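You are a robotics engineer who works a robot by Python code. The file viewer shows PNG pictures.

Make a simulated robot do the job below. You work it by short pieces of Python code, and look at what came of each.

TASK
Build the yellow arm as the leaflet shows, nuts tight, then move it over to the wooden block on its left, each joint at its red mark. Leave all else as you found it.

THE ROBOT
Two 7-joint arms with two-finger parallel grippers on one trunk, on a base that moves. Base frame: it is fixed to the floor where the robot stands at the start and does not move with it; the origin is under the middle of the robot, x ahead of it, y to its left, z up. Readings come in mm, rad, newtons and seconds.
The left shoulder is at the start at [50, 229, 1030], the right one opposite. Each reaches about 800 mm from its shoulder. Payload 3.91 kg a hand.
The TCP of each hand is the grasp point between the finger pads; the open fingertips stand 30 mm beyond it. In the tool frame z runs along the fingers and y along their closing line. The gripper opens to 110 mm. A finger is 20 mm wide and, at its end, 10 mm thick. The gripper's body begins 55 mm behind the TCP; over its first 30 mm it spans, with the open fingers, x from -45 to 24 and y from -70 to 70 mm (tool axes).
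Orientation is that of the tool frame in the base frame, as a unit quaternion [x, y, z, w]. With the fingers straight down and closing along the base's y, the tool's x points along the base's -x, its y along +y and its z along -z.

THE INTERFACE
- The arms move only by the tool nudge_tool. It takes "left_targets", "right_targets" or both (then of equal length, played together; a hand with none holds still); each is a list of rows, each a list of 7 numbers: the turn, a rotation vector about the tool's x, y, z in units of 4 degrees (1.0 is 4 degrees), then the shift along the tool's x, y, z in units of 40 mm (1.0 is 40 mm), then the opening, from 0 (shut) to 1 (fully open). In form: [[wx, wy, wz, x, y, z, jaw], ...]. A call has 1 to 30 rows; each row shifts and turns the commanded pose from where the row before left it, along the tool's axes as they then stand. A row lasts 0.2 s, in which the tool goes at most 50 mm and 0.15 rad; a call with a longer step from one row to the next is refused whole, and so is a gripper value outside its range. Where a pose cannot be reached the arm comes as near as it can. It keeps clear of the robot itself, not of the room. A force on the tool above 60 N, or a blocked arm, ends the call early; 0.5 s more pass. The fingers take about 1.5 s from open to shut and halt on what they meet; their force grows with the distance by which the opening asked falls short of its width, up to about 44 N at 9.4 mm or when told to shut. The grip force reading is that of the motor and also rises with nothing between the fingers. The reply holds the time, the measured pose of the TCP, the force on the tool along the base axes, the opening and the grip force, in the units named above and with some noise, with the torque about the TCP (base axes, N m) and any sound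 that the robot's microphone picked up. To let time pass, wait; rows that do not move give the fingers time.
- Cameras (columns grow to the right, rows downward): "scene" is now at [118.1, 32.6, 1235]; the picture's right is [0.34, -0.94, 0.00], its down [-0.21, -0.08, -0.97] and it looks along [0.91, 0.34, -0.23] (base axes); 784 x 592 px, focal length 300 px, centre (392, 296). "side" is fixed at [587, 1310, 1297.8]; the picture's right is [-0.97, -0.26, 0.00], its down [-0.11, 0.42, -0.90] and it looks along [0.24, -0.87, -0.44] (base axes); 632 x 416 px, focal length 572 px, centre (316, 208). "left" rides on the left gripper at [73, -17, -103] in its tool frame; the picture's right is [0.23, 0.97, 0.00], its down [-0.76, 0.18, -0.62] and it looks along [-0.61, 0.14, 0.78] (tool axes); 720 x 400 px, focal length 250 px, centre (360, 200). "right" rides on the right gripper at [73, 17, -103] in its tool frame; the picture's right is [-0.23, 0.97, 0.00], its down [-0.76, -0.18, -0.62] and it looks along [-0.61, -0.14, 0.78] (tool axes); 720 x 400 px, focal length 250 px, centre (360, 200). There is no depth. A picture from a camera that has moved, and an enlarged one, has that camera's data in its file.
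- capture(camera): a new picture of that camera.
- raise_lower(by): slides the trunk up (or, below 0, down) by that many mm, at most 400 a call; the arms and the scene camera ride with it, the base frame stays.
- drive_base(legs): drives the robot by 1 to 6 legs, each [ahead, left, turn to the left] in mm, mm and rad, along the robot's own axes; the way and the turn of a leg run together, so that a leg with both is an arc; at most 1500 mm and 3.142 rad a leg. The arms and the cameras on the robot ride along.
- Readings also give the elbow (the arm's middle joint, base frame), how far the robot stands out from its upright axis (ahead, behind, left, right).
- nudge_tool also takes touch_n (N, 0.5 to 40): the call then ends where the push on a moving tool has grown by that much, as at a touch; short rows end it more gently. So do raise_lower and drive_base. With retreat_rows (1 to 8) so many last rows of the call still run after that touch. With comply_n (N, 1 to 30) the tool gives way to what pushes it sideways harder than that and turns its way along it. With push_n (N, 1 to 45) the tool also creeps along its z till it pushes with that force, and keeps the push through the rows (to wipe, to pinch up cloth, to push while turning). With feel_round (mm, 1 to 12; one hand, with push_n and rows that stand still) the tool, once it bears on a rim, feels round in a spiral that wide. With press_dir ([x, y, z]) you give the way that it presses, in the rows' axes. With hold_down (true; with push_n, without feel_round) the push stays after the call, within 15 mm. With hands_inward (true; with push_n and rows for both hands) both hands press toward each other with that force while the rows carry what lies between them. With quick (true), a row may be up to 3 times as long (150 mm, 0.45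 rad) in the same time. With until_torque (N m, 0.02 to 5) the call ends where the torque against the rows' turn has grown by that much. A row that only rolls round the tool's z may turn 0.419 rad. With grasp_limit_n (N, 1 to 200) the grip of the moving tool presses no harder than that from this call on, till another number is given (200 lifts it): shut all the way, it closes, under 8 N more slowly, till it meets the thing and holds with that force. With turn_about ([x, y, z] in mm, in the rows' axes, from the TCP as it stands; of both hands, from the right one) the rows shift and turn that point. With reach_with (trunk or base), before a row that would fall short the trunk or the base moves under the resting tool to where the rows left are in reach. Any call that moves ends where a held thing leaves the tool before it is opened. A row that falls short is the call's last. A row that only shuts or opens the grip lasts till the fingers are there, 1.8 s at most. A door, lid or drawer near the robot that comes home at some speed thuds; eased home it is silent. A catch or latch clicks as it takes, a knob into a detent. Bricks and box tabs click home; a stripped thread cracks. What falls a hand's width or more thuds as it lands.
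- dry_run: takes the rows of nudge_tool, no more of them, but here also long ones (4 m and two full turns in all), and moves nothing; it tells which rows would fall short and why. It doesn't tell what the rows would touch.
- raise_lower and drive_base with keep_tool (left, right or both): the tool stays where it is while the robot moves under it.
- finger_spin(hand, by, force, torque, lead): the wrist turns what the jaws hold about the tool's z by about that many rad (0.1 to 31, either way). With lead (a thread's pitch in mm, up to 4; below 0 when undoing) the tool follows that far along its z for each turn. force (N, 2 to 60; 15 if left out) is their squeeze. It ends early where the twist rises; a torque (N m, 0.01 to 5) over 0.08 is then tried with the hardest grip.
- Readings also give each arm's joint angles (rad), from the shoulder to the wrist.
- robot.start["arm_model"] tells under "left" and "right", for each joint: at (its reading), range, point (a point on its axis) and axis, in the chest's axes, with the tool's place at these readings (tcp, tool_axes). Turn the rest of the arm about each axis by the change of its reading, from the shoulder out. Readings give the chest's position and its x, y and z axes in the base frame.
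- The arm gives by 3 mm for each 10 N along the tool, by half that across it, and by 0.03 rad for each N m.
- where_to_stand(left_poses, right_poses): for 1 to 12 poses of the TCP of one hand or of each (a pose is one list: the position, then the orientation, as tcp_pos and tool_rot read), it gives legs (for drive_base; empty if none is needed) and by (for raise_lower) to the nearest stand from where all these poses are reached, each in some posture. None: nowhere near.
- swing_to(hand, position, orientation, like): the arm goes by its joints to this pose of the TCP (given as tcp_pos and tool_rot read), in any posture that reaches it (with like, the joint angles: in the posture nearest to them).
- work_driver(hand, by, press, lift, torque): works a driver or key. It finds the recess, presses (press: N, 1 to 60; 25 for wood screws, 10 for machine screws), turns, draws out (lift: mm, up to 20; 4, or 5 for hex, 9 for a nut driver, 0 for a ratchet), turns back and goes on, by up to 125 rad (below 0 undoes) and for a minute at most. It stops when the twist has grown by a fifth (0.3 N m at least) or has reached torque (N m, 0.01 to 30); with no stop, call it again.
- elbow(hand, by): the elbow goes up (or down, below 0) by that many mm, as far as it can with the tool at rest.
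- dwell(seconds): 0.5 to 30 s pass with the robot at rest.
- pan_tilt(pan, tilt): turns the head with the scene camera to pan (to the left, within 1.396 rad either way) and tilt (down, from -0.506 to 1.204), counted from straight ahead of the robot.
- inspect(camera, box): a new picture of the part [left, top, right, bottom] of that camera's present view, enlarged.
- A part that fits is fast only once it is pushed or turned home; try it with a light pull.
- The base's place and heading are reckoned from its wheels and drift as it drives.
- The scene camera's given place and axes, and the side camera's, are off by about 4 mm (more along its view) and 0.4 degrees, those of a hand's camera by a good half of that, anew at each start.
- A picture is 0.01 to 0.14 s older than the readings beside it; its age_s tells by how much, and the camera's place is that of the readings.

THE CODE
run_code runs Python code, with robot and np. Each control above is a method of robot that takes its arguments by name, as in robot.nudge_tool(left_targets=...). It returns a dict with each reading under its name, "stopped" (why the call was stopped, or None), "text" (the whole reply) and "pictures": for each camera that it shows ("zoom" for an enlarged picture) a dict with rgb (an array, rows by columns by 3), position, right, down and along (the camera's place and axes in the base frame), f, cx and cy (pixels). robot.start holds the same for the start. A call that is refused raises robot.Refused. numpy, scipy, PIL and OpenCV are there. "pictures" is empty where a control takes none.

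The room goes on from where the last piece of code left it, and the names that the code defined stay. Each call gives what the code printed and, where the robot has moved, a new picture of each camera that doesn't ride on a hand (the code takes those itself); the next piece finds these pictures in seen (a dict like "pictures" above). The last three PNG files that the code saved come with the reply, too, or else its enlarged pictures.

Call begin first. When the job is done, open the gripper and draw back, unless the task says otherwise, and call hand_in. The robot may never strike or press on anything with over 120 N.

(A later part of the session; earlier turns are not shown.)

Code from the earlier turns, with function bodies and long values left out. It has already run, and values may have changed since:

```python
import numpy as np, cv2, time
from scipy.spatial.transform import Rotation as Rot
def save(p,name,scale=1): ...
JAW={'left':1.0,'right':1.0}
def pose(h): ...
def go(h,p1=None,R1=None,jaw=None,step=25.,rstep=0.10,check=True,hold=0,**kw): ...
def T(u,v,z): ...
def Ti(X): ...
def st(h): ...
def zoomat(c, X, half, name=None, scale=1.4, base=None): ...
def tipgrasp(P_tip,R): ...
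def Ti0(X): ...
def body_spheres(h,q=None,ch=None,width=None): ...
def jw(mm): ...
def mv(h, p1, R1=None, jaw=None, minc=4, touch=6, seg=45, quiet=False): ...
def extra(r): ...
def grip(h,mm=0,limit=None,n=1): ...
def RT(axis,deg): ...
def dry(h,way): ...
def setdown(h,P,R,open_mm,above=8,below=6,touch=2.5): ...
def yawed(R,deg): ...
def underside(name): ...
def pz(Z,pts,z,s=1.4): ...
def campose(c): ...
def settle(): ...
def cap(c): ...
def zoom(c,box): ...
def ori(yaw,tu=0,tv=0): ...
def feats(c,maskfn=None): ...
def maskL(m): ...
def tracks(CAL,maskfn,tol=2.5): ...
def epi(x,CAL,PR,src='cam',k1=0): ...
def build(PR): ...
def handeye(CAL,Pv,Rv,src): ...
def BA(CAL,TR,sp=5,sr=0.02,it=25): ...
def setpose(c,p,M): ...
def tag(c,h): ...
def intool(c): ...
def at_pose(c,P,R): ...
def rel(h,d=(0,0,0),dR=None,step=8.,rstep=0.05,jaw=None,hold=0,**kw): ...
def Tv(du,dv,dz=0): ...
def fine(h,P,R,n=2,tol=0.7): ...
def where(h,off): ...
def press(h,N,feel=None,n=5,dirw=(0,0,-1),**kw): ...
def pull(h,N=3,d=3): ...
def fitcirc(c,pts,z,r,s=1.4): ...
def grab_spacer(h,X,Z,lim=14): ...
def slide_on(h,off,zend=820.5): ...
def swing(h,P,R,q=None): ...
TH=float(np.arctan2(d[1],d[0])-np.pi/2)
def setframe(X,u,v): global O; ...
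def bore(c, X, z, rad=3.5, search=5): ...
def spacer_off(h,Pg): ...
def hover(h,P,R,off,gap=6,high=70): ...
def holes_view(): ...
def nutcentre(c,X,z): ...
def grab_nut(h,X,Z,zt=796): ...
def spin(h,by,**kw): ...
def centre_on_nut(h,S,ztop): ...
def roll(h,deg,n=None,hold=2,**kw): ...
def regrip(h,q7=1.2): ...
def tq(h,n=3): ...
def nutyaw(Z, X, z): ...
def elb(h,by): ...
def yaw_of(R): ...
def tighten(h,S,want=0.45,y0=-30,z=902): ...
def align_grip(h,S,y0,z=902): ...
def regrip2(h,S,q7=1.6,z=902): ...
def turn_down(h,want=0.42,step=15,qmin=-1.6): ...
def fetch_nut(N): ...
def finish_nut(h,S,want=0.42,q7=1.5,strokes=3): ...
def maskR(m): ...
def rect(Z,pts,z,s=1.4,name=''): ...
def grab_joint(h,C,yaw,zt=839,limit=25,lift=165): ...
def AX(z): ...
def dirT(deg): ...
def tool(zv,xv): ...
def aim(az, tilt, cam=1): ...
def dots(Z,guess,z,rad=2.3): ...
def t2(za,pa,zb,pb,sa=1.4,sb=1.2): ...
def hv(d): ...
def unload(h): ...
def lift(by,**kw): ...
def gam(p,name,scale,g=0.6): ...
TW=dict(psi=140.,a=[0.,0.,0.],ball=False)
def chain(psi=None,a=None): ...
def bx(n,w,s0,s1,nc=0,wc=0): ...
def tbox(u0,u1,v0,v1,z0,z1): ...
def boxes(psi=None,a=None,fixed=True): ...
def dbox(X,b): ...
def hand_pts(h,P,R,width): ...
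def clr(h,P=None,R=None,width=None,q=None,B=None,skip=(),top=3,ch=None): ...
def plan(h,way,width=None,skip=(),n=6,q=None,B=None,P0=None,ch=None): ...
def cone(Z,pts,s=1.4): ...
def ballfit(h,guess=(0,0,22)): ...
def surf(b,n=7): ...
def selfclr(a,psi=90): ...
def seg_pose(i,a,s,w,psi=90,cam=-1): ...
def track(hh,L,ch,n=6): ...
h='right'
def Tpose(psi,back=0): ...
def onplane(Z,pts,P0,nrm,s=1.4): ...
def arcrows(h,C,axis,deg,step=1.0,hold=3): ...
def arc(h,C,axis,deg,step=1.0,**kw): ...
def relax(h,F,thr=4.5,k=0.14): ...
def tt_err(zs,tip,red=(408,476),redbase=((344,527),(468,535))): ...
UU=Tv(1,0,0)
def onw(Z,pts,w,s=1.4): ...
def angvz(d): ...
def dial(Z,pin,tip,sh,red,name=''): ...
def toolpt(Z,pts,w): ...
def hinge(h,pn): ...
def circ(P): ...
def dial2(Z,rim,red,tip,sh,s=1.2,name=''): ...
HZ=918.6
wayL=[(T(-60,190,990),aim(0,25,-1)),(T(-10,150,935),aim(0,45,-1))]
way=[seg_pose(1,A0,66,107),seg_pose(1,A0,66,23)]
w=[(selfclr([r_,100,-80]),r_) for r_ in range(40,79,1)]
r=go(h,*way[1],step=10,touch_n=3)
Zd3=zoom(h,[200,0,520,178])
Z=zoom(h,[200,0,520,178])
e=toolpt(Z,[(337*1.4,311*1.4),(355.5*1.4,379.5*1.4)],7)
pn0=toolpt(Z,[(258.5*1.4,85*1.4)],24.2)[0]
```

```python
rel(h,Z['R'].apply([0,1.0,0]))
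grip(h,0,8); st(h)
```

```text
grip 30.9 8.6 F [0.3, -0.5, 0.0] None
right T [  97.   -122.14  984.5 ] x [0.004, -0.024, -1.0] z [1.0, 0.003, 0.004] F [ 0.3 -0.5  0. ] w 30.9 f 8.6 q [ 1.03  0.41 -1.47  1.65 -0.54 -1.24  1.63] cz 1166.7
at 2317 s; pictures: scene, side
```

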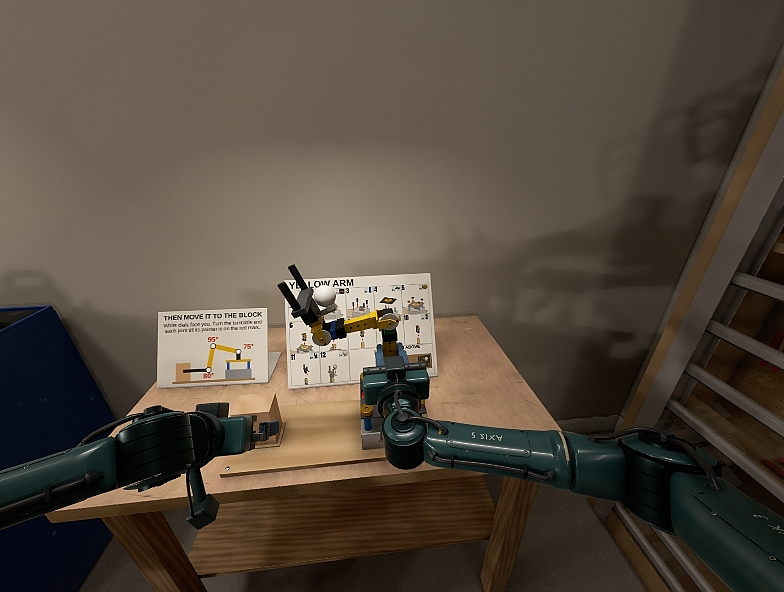

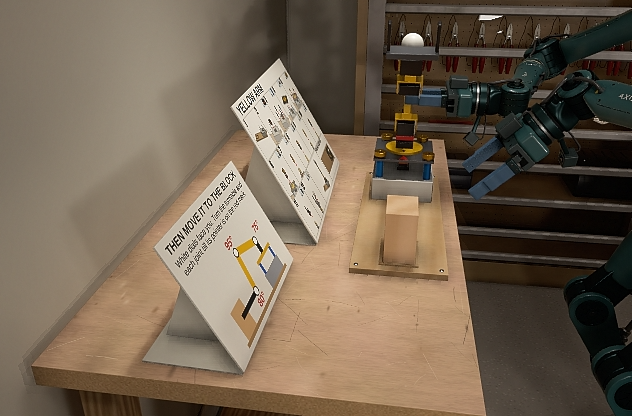

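```python
grip(h,0,200); st(h)
Z=zoom(h,[200,0,520,178]); save(Z,'a',1.4)
print(Ti(Z['tcp']),Ti(Z['tcp0']))
```

```text
grip 29.8 40.9 F [-0.6, -0.1, -0.2] None
right T [  97.   -122.14  984.5 ] x [0.005, -0.027, -1.0] z [1.0, 0.0, 0.005] F [-0.6 -0.1 -0.2] w 29.8 f 40.9 q [ 1.03  0.41 -1.47  1.65 -0.54 -1.24  1.63] cz 1166.7
[  97.01 -121.96  984.89] [  97.   -122.14  984.5 ]
at 2317 s; pictures: scene, side, a.png
```

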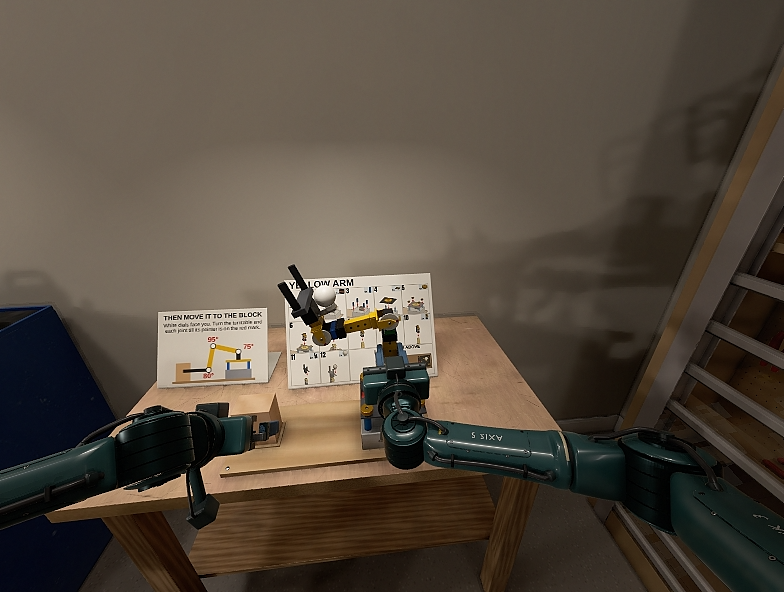

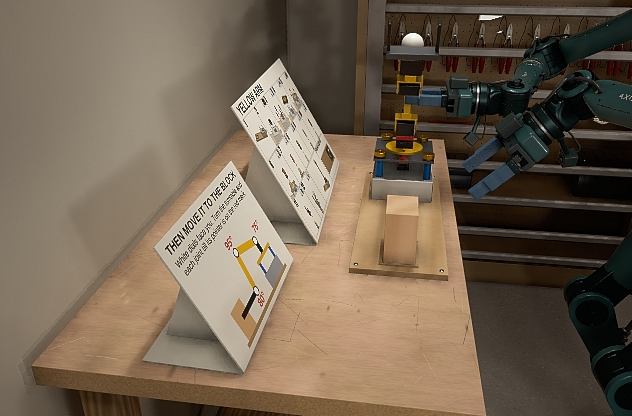

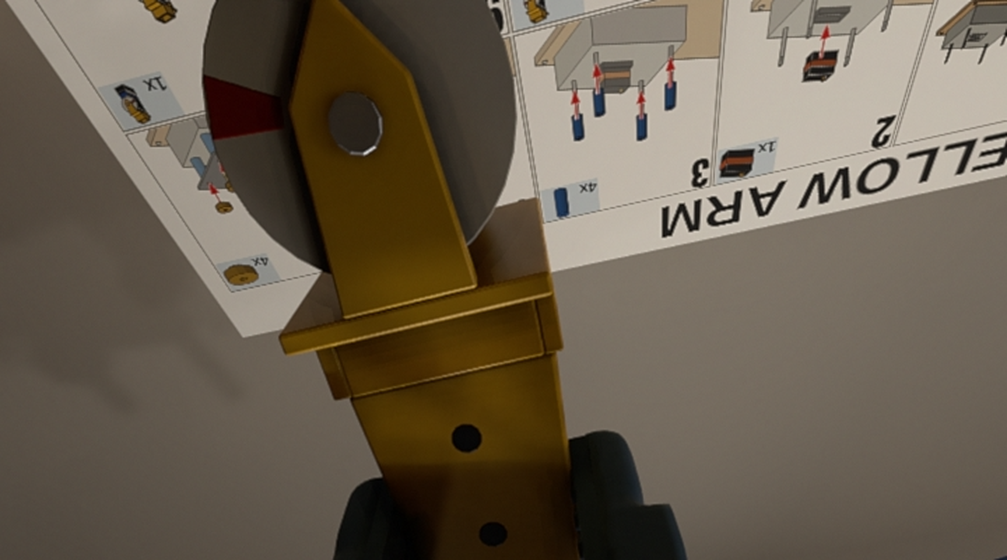

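```python
pn=toolpt(Z,[(355,123)],24.2)[0]; print(pn, toolpt(Z,[(466,438),(492.5,534)],7))
print(Ti(hinge(h,pn)))
def redang(): 
    M=Rot.from_euler('z',-TH).as_matrix()@pose(h)[1].as_matrix(); return np.degrees(np.arctan2(-M[1,0],-M[2,0]))
for d in (-3,-5,-6):
    r,F=arc(h,hinge(h,pn),UU,d); relax(h,F); print(round(redang(),1),Ti(hinge(h,pn)))
    if r['stopped']: break
```

```text
[66.01  0.28 -2.12] [[20.27  0.06 15.33]
 [ 1.72  0.03 15.43]]
[  95.25 -123.37  918.88]
F [-0.5 -3.4  0.1] Tcp 0.38 about axis 0.61 w 29.8 q [ 1.   0.4 -1.5  1.6 -0.5 -1.2  1.6] 
3.9 [  95.27 -124.62  918.91]
F [-1.9 -4.   0.4] Tcp 0.27 about axis 0.54 w 29.8 q [ 1.1  0.4 -1.5  1.6 -0.5 -1.3  1.5] 
8.8 [  95.42 -124.57  919.16]
F [-0.7 -3.3 -0.2] Tcp 0.27 about axis 0.48 w 29.8 q [ 1.1  0.4 -1.5  1.6 -0.5 -1.3  1.4] 
15.1 [  94.81 -123.9   919.35]
at 2322 s; pictures: scene, side
```

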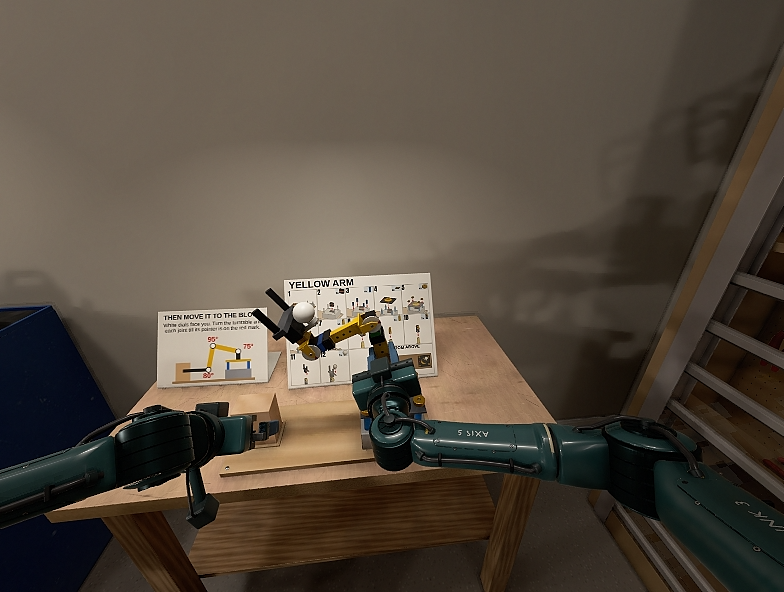

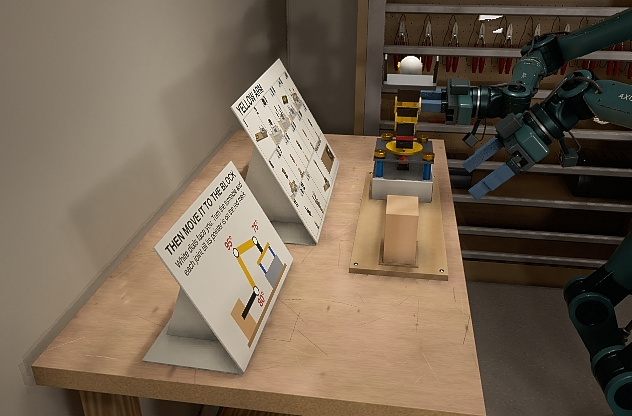

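```python
for d in (-6,-6,-6,-6,-6):
    r,F=arc(h,hinge(h,pn),UU,d); relax(h,F); print(round(redang(),1),Ti(hinge(h,pn)))
    if r['stopped'] or np.linalg.norm(F)>10: break
L=cap('left'); gam(L,'a',1.5,0.7)
zs=zoomat('side',T(119,100,880),70,'b',1.4)
```

```text
F [-1.  -4.   0.3] Tcp 0.15 about axis 0.4 w 29.8 q [ 1.1  0.3 -1.6  1.6 -0.5 -1.3  1.4] 
21.0 [  95.29 -125.02  918.71]
F [-1.7 -4.  -1. ] Tcp 0.17 about axis 0.38 w 29.8 q [ 1.1  0.3 -1.6  1.6 -0.5 -1.3  1.3] 
27.1 [  95.55 -123.78  919.16]
F [-0.2 -3.   0. ] Tcp 0.12 about axis 0.29 w 29.8 q [ 1.1  0.3 -1.6  1.6 -0.5 -1.3  1.2] 
33.0 [  95.51 -124.12  919.76]
F [-1.6 -4.4  1.8] Tcp 0.06 about axis 0.36 w 29.8 q [ 1.1  0.3 -1.7  1.5 -0.5 -1.3  1.1] 
   relaxed [ 1.7 -4.4 -0.2]
39.3 [  95.42 -123.53  919.  ]
F [-0.2 -4.1  0.5] Tcp 0.13 about axis 0.35 w 29.8 q [ 1.2  0.2 -1.7  1.5 -0.4 -1.3  1. ] 
45.2 [  95.82 -124.57  919.07]
at 2333 s; pictures: scene, side, a.png, b.png
```

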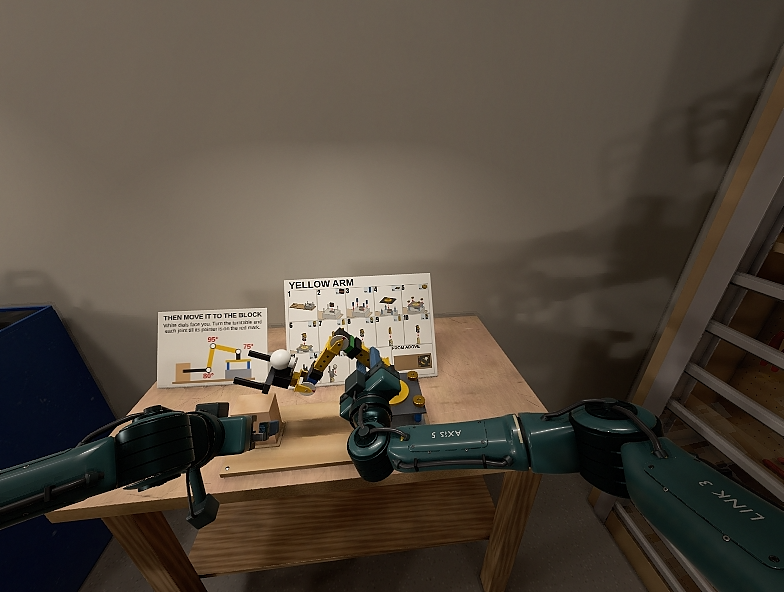

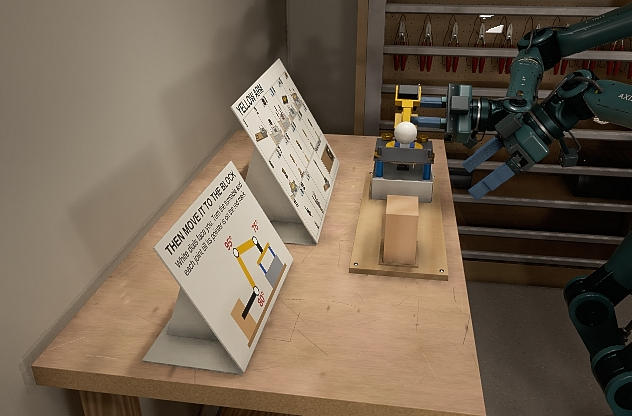

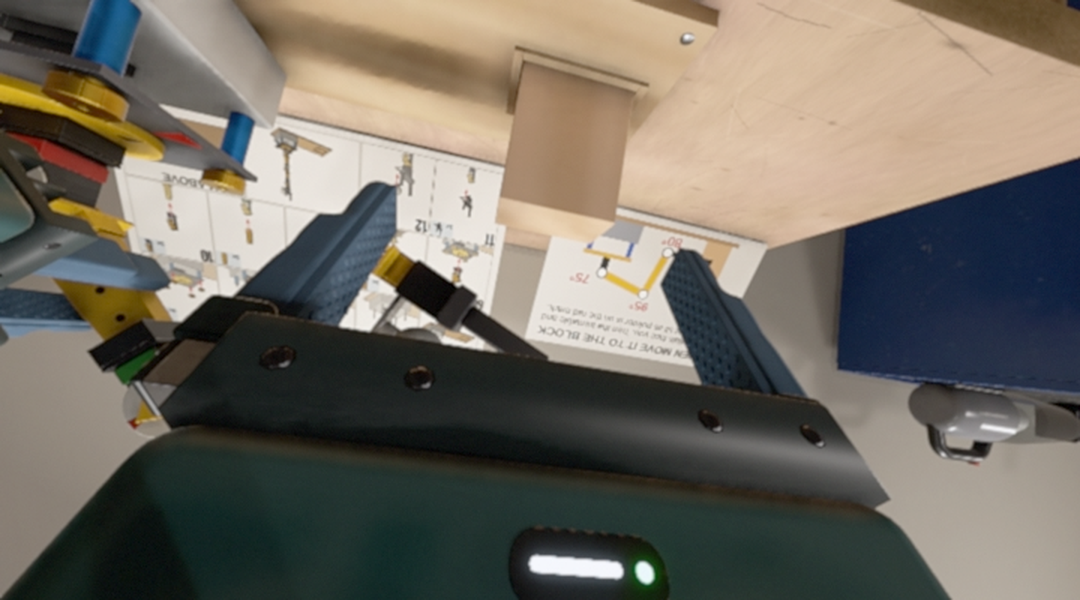

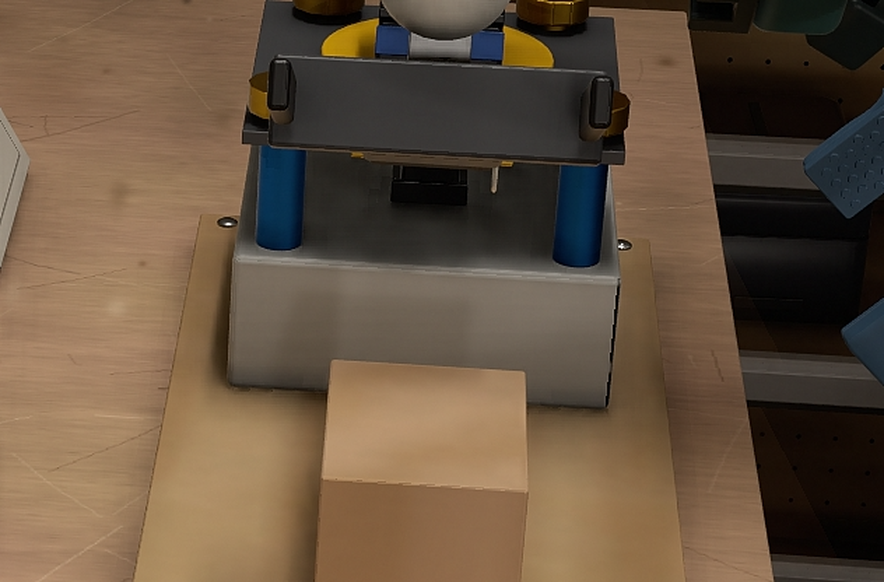

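```python
def obs():
    zl=zoomat('left',T(100,125,875),130,None); gam(zl,'a',1.4,0.7)
    zs=zoomat('side',T(119,130,870),60,'b',1.4); return zl,zs
for d in (-4,-4):
    r,F=arc(h,hinge(h,pn),UU,d,touch_n=10); relax(h,F); print(round(redang(),1),Ti(hinge(h,pn)))
    if r['stopped'] or np.linalg.norm(F)>10: break
zl,zs=obs()
```

```text
F [ 0.3 -4.5  0.7] Tcp 0.11 about axis 0.34 w 29.8 q [ 1.2  0.2 -1.7  1.5 -0.4 -1.3  1. ] 
   relaxed [ 0.1 -5.4 -1. ]
49.2 [  95.5  -123.67  919.61]
F [-0.2 -4.   2.6] Tcp 0.12 about axis 0.41 w 29.8 q [ 1.2  0.2 -1.7  1.5 -0.4 -1.4  0.9] 
   relaxed [ 1.7 -2.4  2.1]
53.2 [  95.02 -123.82  919.51]
at 2338 s; pictures: scene, side, a.png, b.png
```

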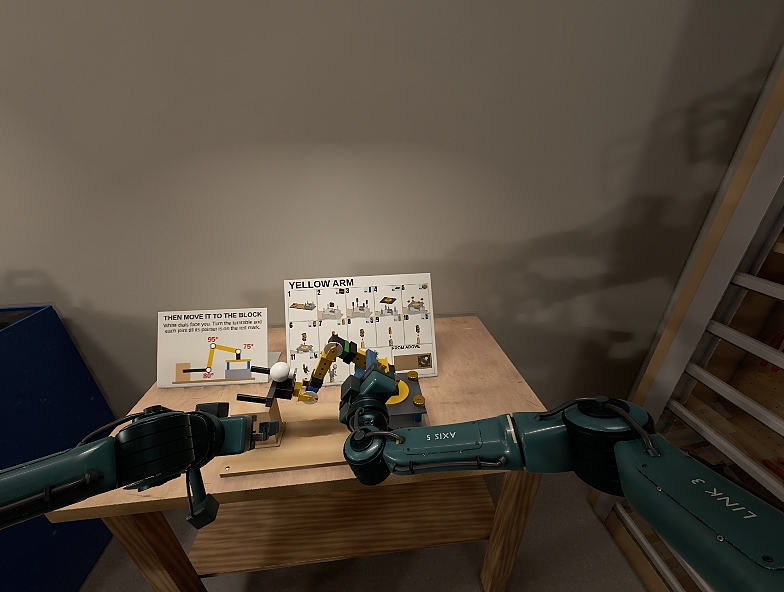

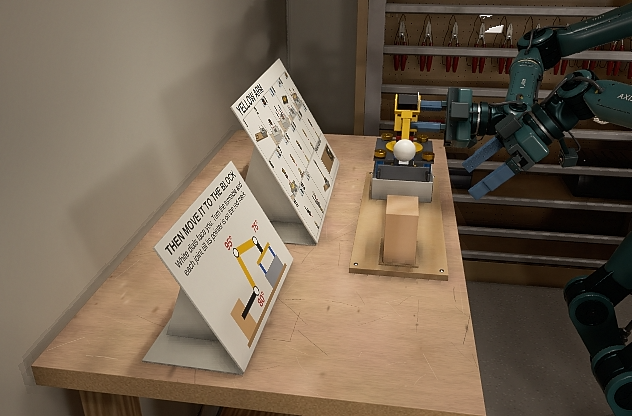

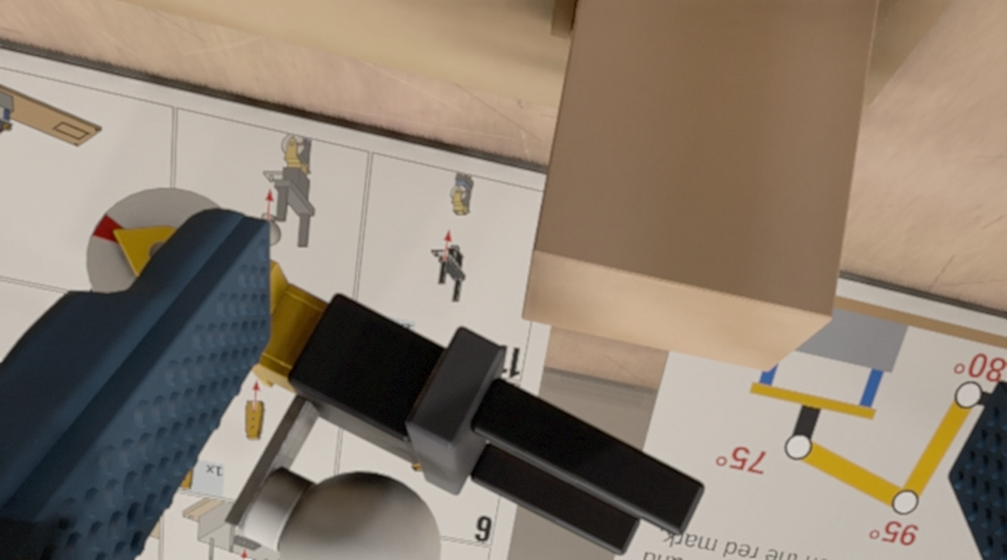

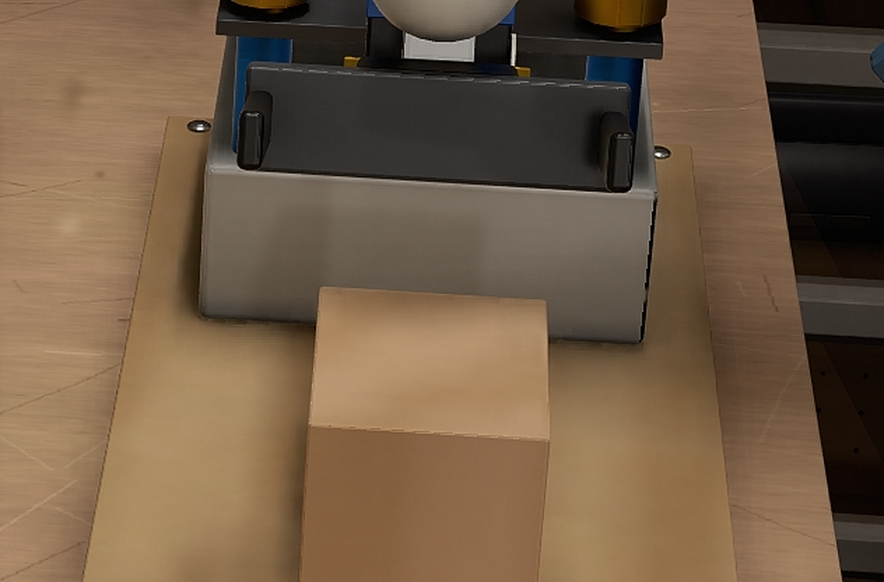

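```python
for d in (-3.5,-3.5):
    r,F=arc(h,hinge(h,pn),UU,d,touch_n=10); relax(h,F,thr=6); print(round(redang(),1),Ti(hinge(h,pn)))
    if r['stopped'] or np.linalg.norm(F)>10: break
zl,zs=obs()
```

```text
F [ 1.5 -2.1  0.8] Tcp 0.14 about axis 0.26 w 29.8 q [ 1.2  0.2 -1.8  1.5 -0.4 -1.4  0.9] 
56.4 [  95.45 -124.99  918.46]
F [ 0.6 -3.3 -0.7] Tcp 0.22 about axis 0.28 w 29.8 q [ 1.2  0.2 -1.8  1.5 -0.4 -1.4  0.9] 
59.8 [  95.84 -123.64  917.72]
at 2341 s; pictures: scene, side, a.png, b.png
```

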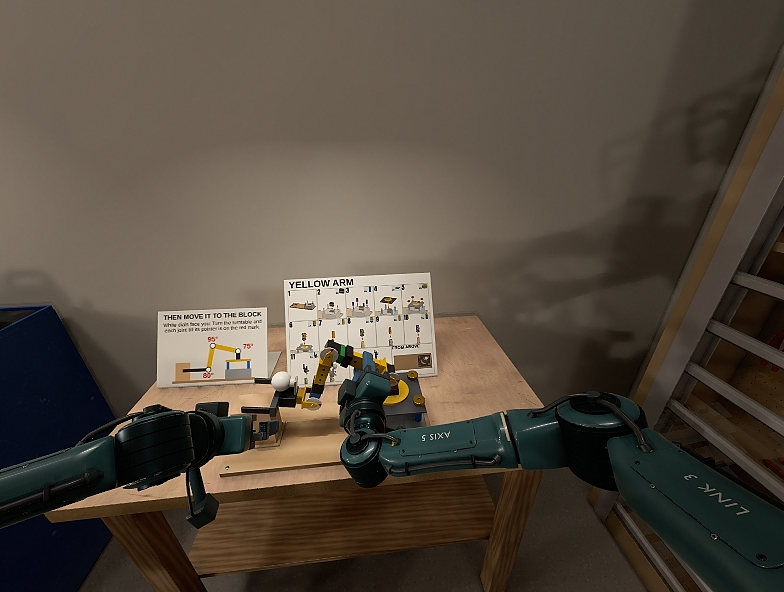

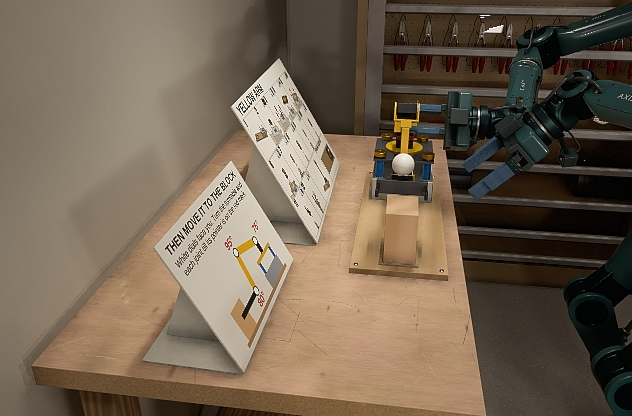

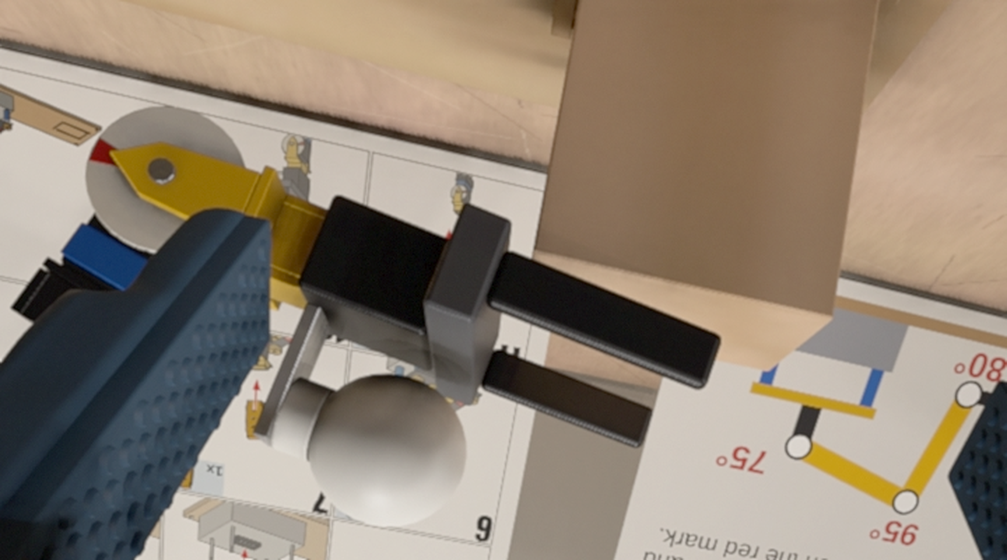

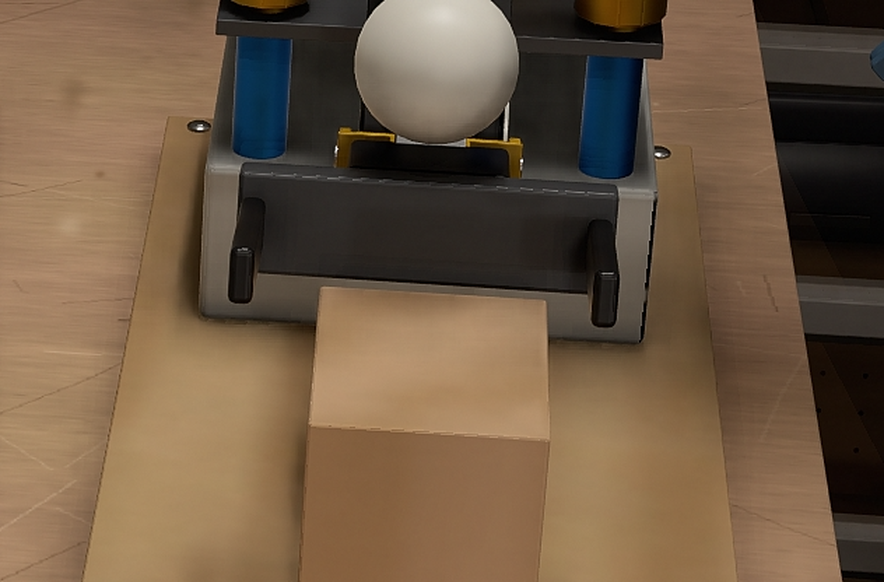

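```python
for d in (-4,-4,-4):
    r,F=arc(h,hinge(h,pn),UU,d,touch_n=10); relax(h,F,thr=6); print(round(redang(),1),Ti(hinge(h,pn)))
    if r['stopped'] or np.linalg.norm(F)>10: break
zl=zoomat('left',T(100,100,845),150,None); gam(zl,'a',1.4,0.7)
Z=zoom(h,[220,-0,420,111]); gam(Z,'b',1.4,0.7)
gam(cap(h),'c',1.4,0.7)
```

```text
F [ 1.7 -4.2  1.7] Tcp 0.07 about axis 0.29 w 29.8 q [ 1.2  0.2 -1.8  1.4 -0.4 -1.4  0.8] 
64.0 [  95.19 -124.37  918.46]
F [ 0.4 -3.5  2.3] Tcp 0.08 about axis 0.3 w 29.8 q [ 1.2  0.2 -1.8  1.4 -0.4 -1.4  0.7] 
68.2 [  94.99 -124.5   918.83]
F [-1.  -4.5  1.9] Tcp 0.1 about axis 0.31 w 29.8 q [ 1.2  0.2 -1.8  1.4 -0.4 -1.4  0.7] 
72.0 [  96.07 -123.79  918.37]
at 2346 s; pictures: scene, side, a.png, b.png, c.png
```

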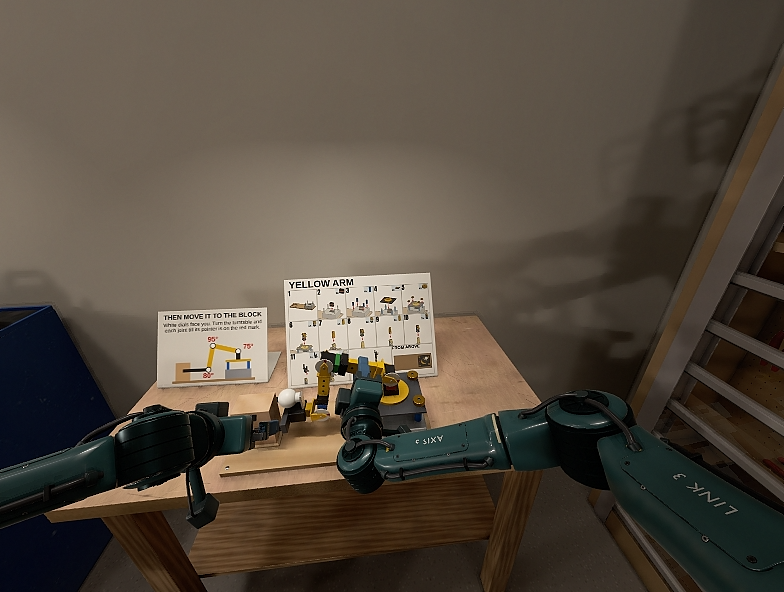

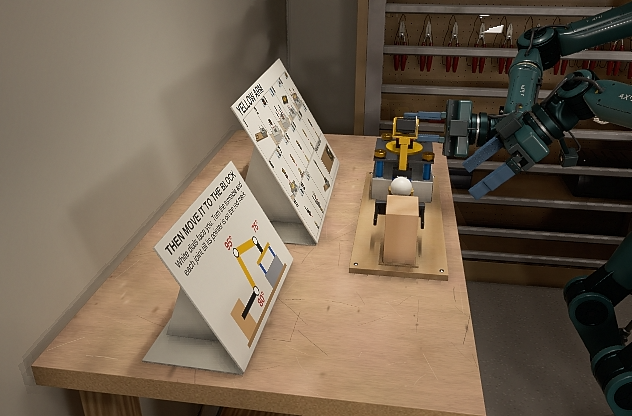

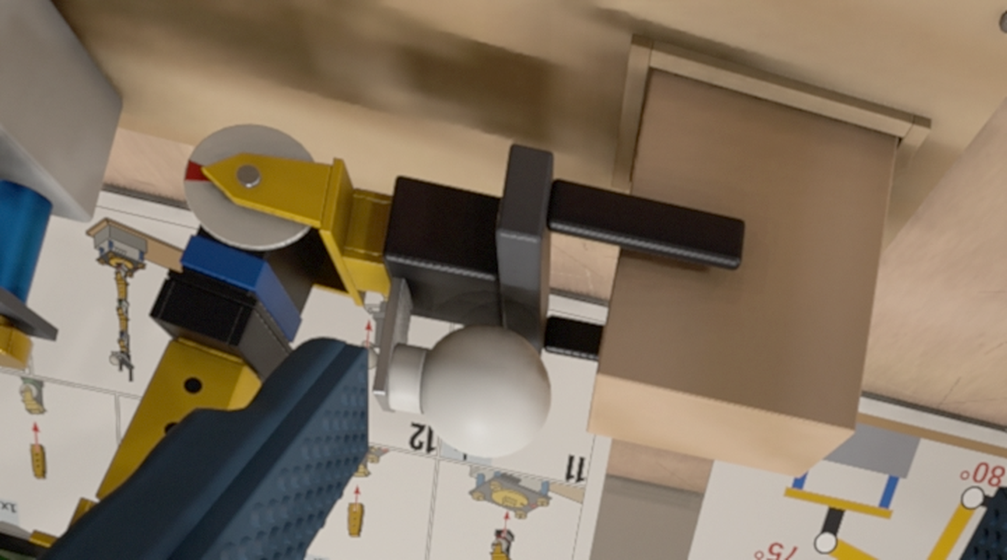

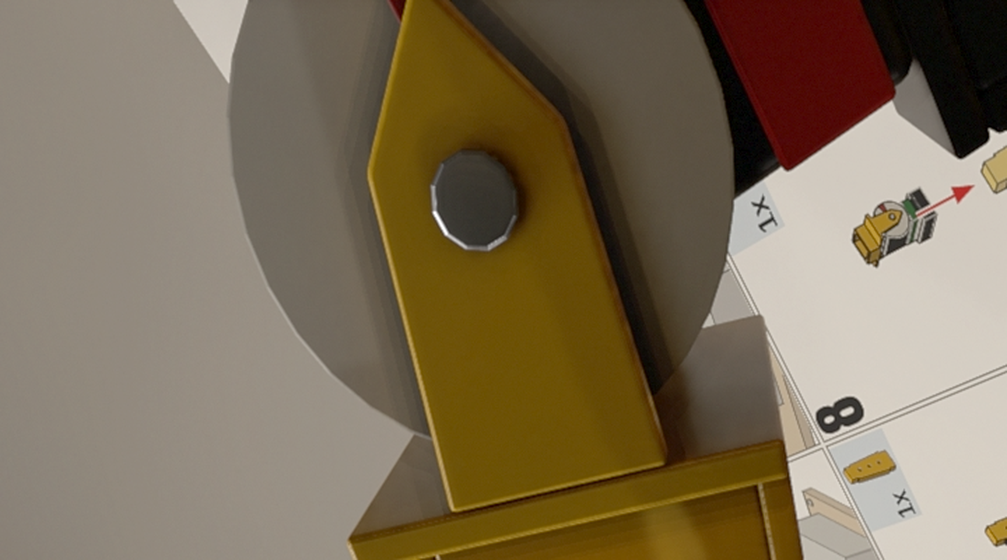

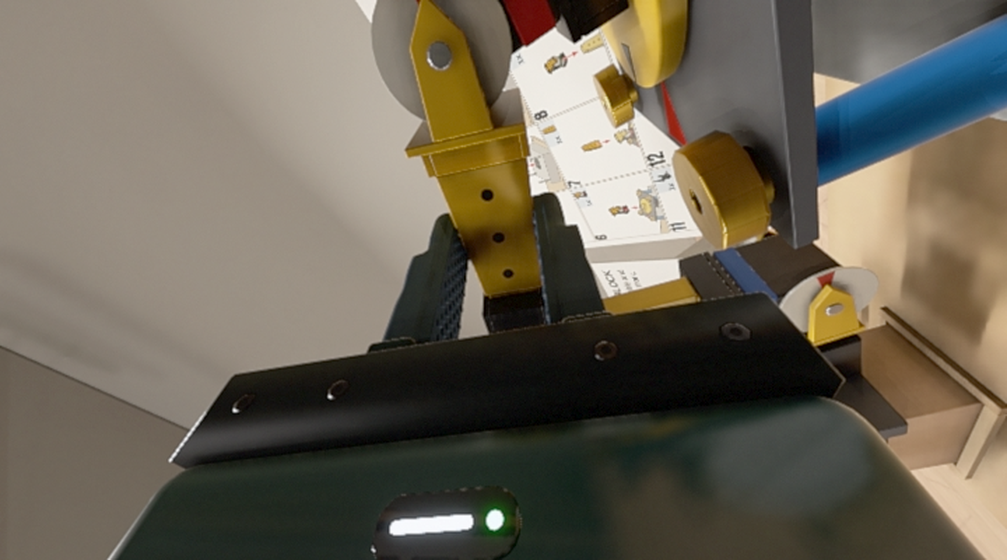

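```python
r,F=arc(h,hinge(h,pn),UU,-(75.3-redang()),touch_n=10); print(round(redang(),1),Ti(hinge(h,pn)))
r=rel(h,np.clip(F*0.14,-1,1),hold=3); st(h); print(round(redang(),1))
Z1=zoom(h,[200,0,520,178])
grip(h,37); st(h); print(round(redang(),1))
r=robot.dwell(seconds=2)
Z2=zoom(h,[200,0,520,178]); gam(Z1,'a',1.4,0.7); gam(Z2,'b',1.4,0.7)
```

```text
F [ 0.7 -3.9  2.5] Tcp 0.13 about axis 0.36 w 29.8 q [ 1.2  0.2 -1.9  1.4 -0.4 -1.4  0.7] 
75.4 [  95.39 -123.65  919.19]
right T [ 97.76 -60.2  936.1 ] x [0.002, -0.968, -0.251] z [1.0, -0.0, 0.008] F [ 1.3 -2.9  1. ] w 29.8 f 40.7 q [ 1.22  0.16 -1.86  1.4  -0.4  -1.37  0.65] cz 1165.9
75.5
grip 37.5 0.1 F [0.0, 0.1, -0.1] None
right T [ 96.97 -58.3  936.6 ] x [0.012, -0.968, -0.252] z [1.0, 0.011, 0.006] F [ 0.   0.1 -0.1] w 37.5 f 0.1 q [ 1.22  0.16 -1.87  1.41 -0.4  -1.36  0.65] cz 1165.9
75.4
at 2351 s; pictures: scene, side, a.png, b.png
```

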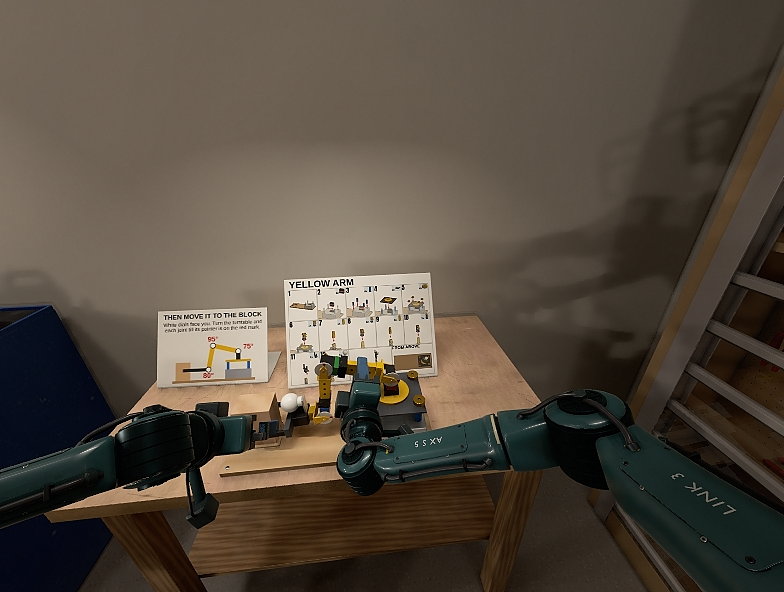

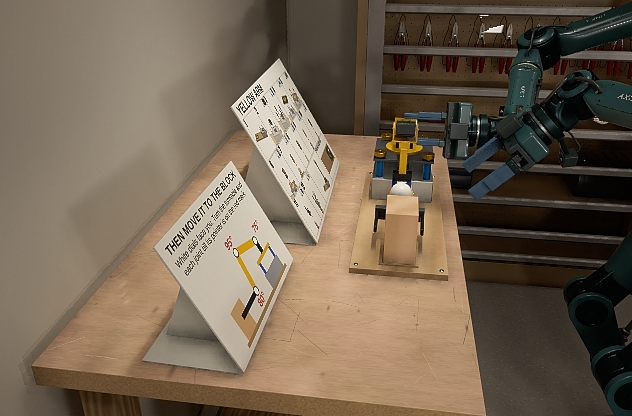

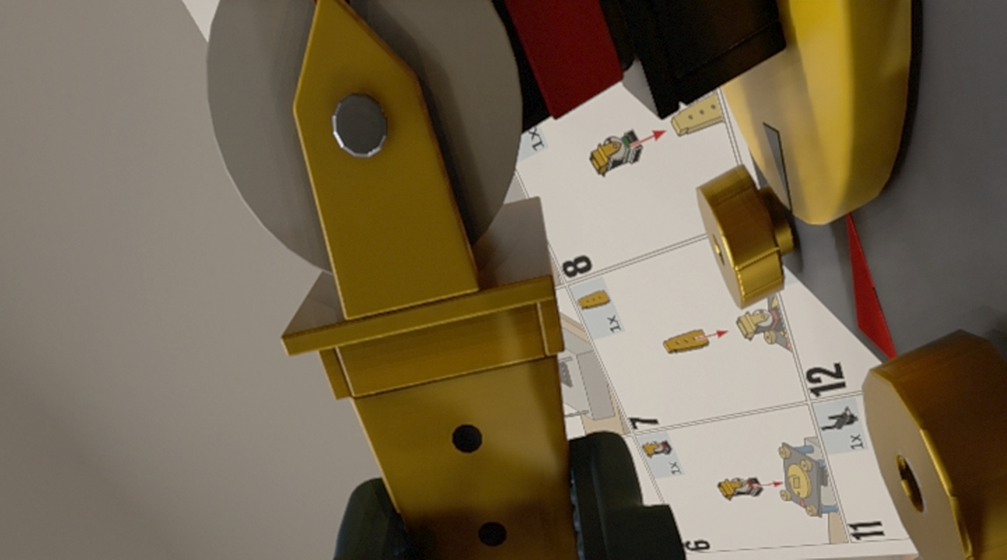

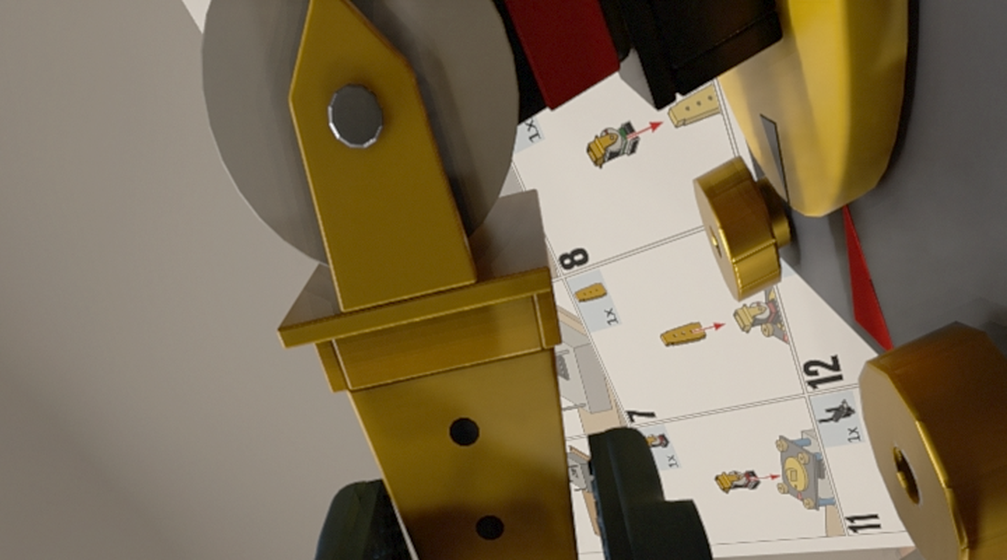

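```python
TW['a']=[75,100,-80]
print(TW, JAW)
P,R=pose(h)
way=[(P-UU*65,R)]
plan(h,way,42); print(dry(h,way))
```

```text
{'psi': 90.0, 'a': [75, 100, -80], 'ball': True} {'left': 1.0, 'right': 0.33636363636363636}
[ 32. -58. 937.] q [ 1.19  0.2  -1.9   1.64 -0.44 -1.57  0.6 ] err 0.0 margin 0.44 near (4.4, 'link1', 'finger') signs 210
every row is in reach
at 2351 s; pictures: scene, side
```

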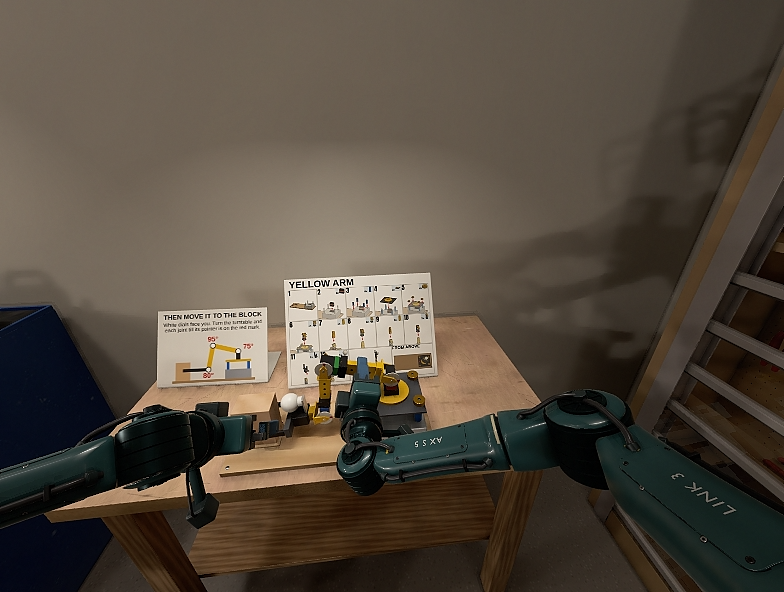

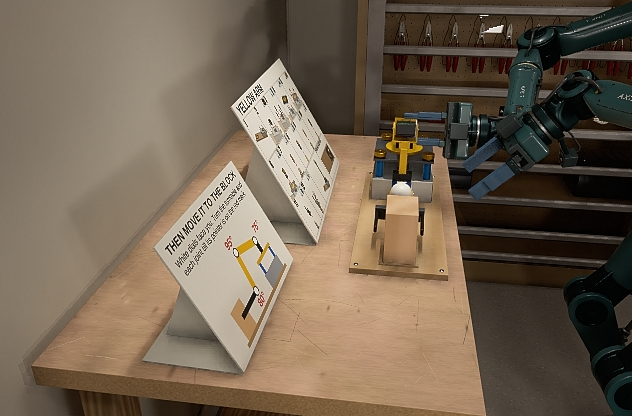

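```python
grip(h,42)
r=go(h,P-UU*65,R,step=8,touch_n=4); st(h)
P2=P-UU*80+Tv(0,-35,10)
way=[(P2,R)]; plan(h,way,42); print(dry(h,way))
```

```text
grip 41.9 0.1 F [0.0, 0.7, 0.3] None
right T [ 31.19 -57.7  935.3 ] x [0.013, -0.968, -0.251] z [1.0, 0.012, 0.007] F [0.  0.3 0.1] w 41.9 f 0.1 q [ 1.19  0.2  -1.91  1.63 -0.43 -1.57  0.61] cz 1168.4
[ 17. -93. 947.] q [ 1.22  0.32 -1.93  1.79 -0.45 -1.6   0.61] err 0.0 margin 0.4 near (25.0, 'base', 'finger') signs 259
every row is in reach
at 2356 s; pictures: scene, side
```

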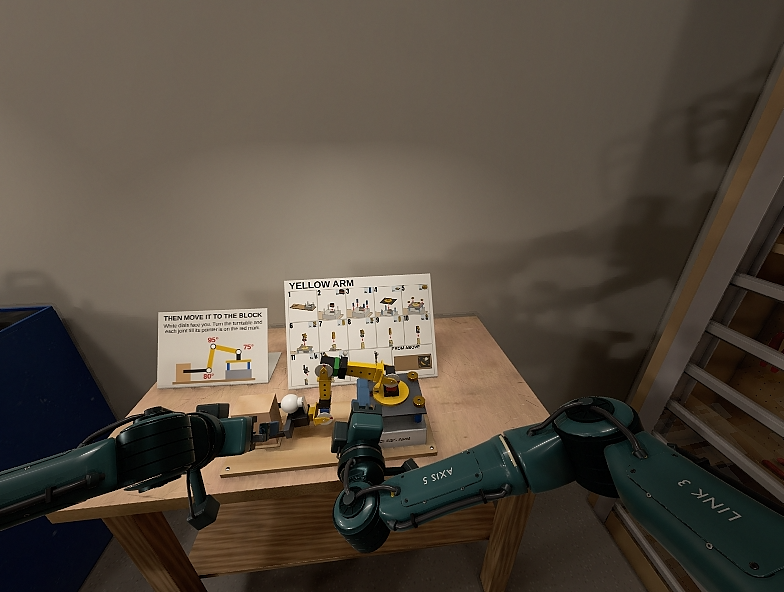

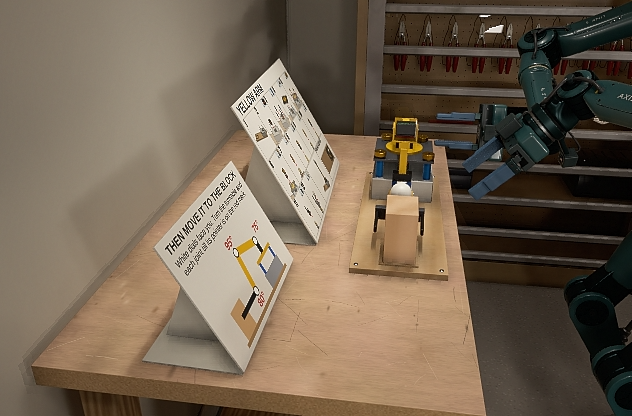

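```python
r=go(h,P2,R,step=12,touch_n=4); st(h)
Zr=zoomat(h,AX(HZ)-UU*20,62,None); gam(Zr,'a',1.4,0.7)
gam(cap(h),'b',1.4,0.7)
```

```text
right T [ 16.98 -93.69 948.7 ] x [0.012, -0.968, -0.252] z [1.0, 0.011, 0.006] F [ 0.1 -0.5  0.1] w 41.9 f 0.0 q [ 1.21  0.32 -1.92  1.79 -0.46 -1.6   0.6 ] cz 1168.4
at 2358 s; pictures: scene, side, a.png, b.png
```

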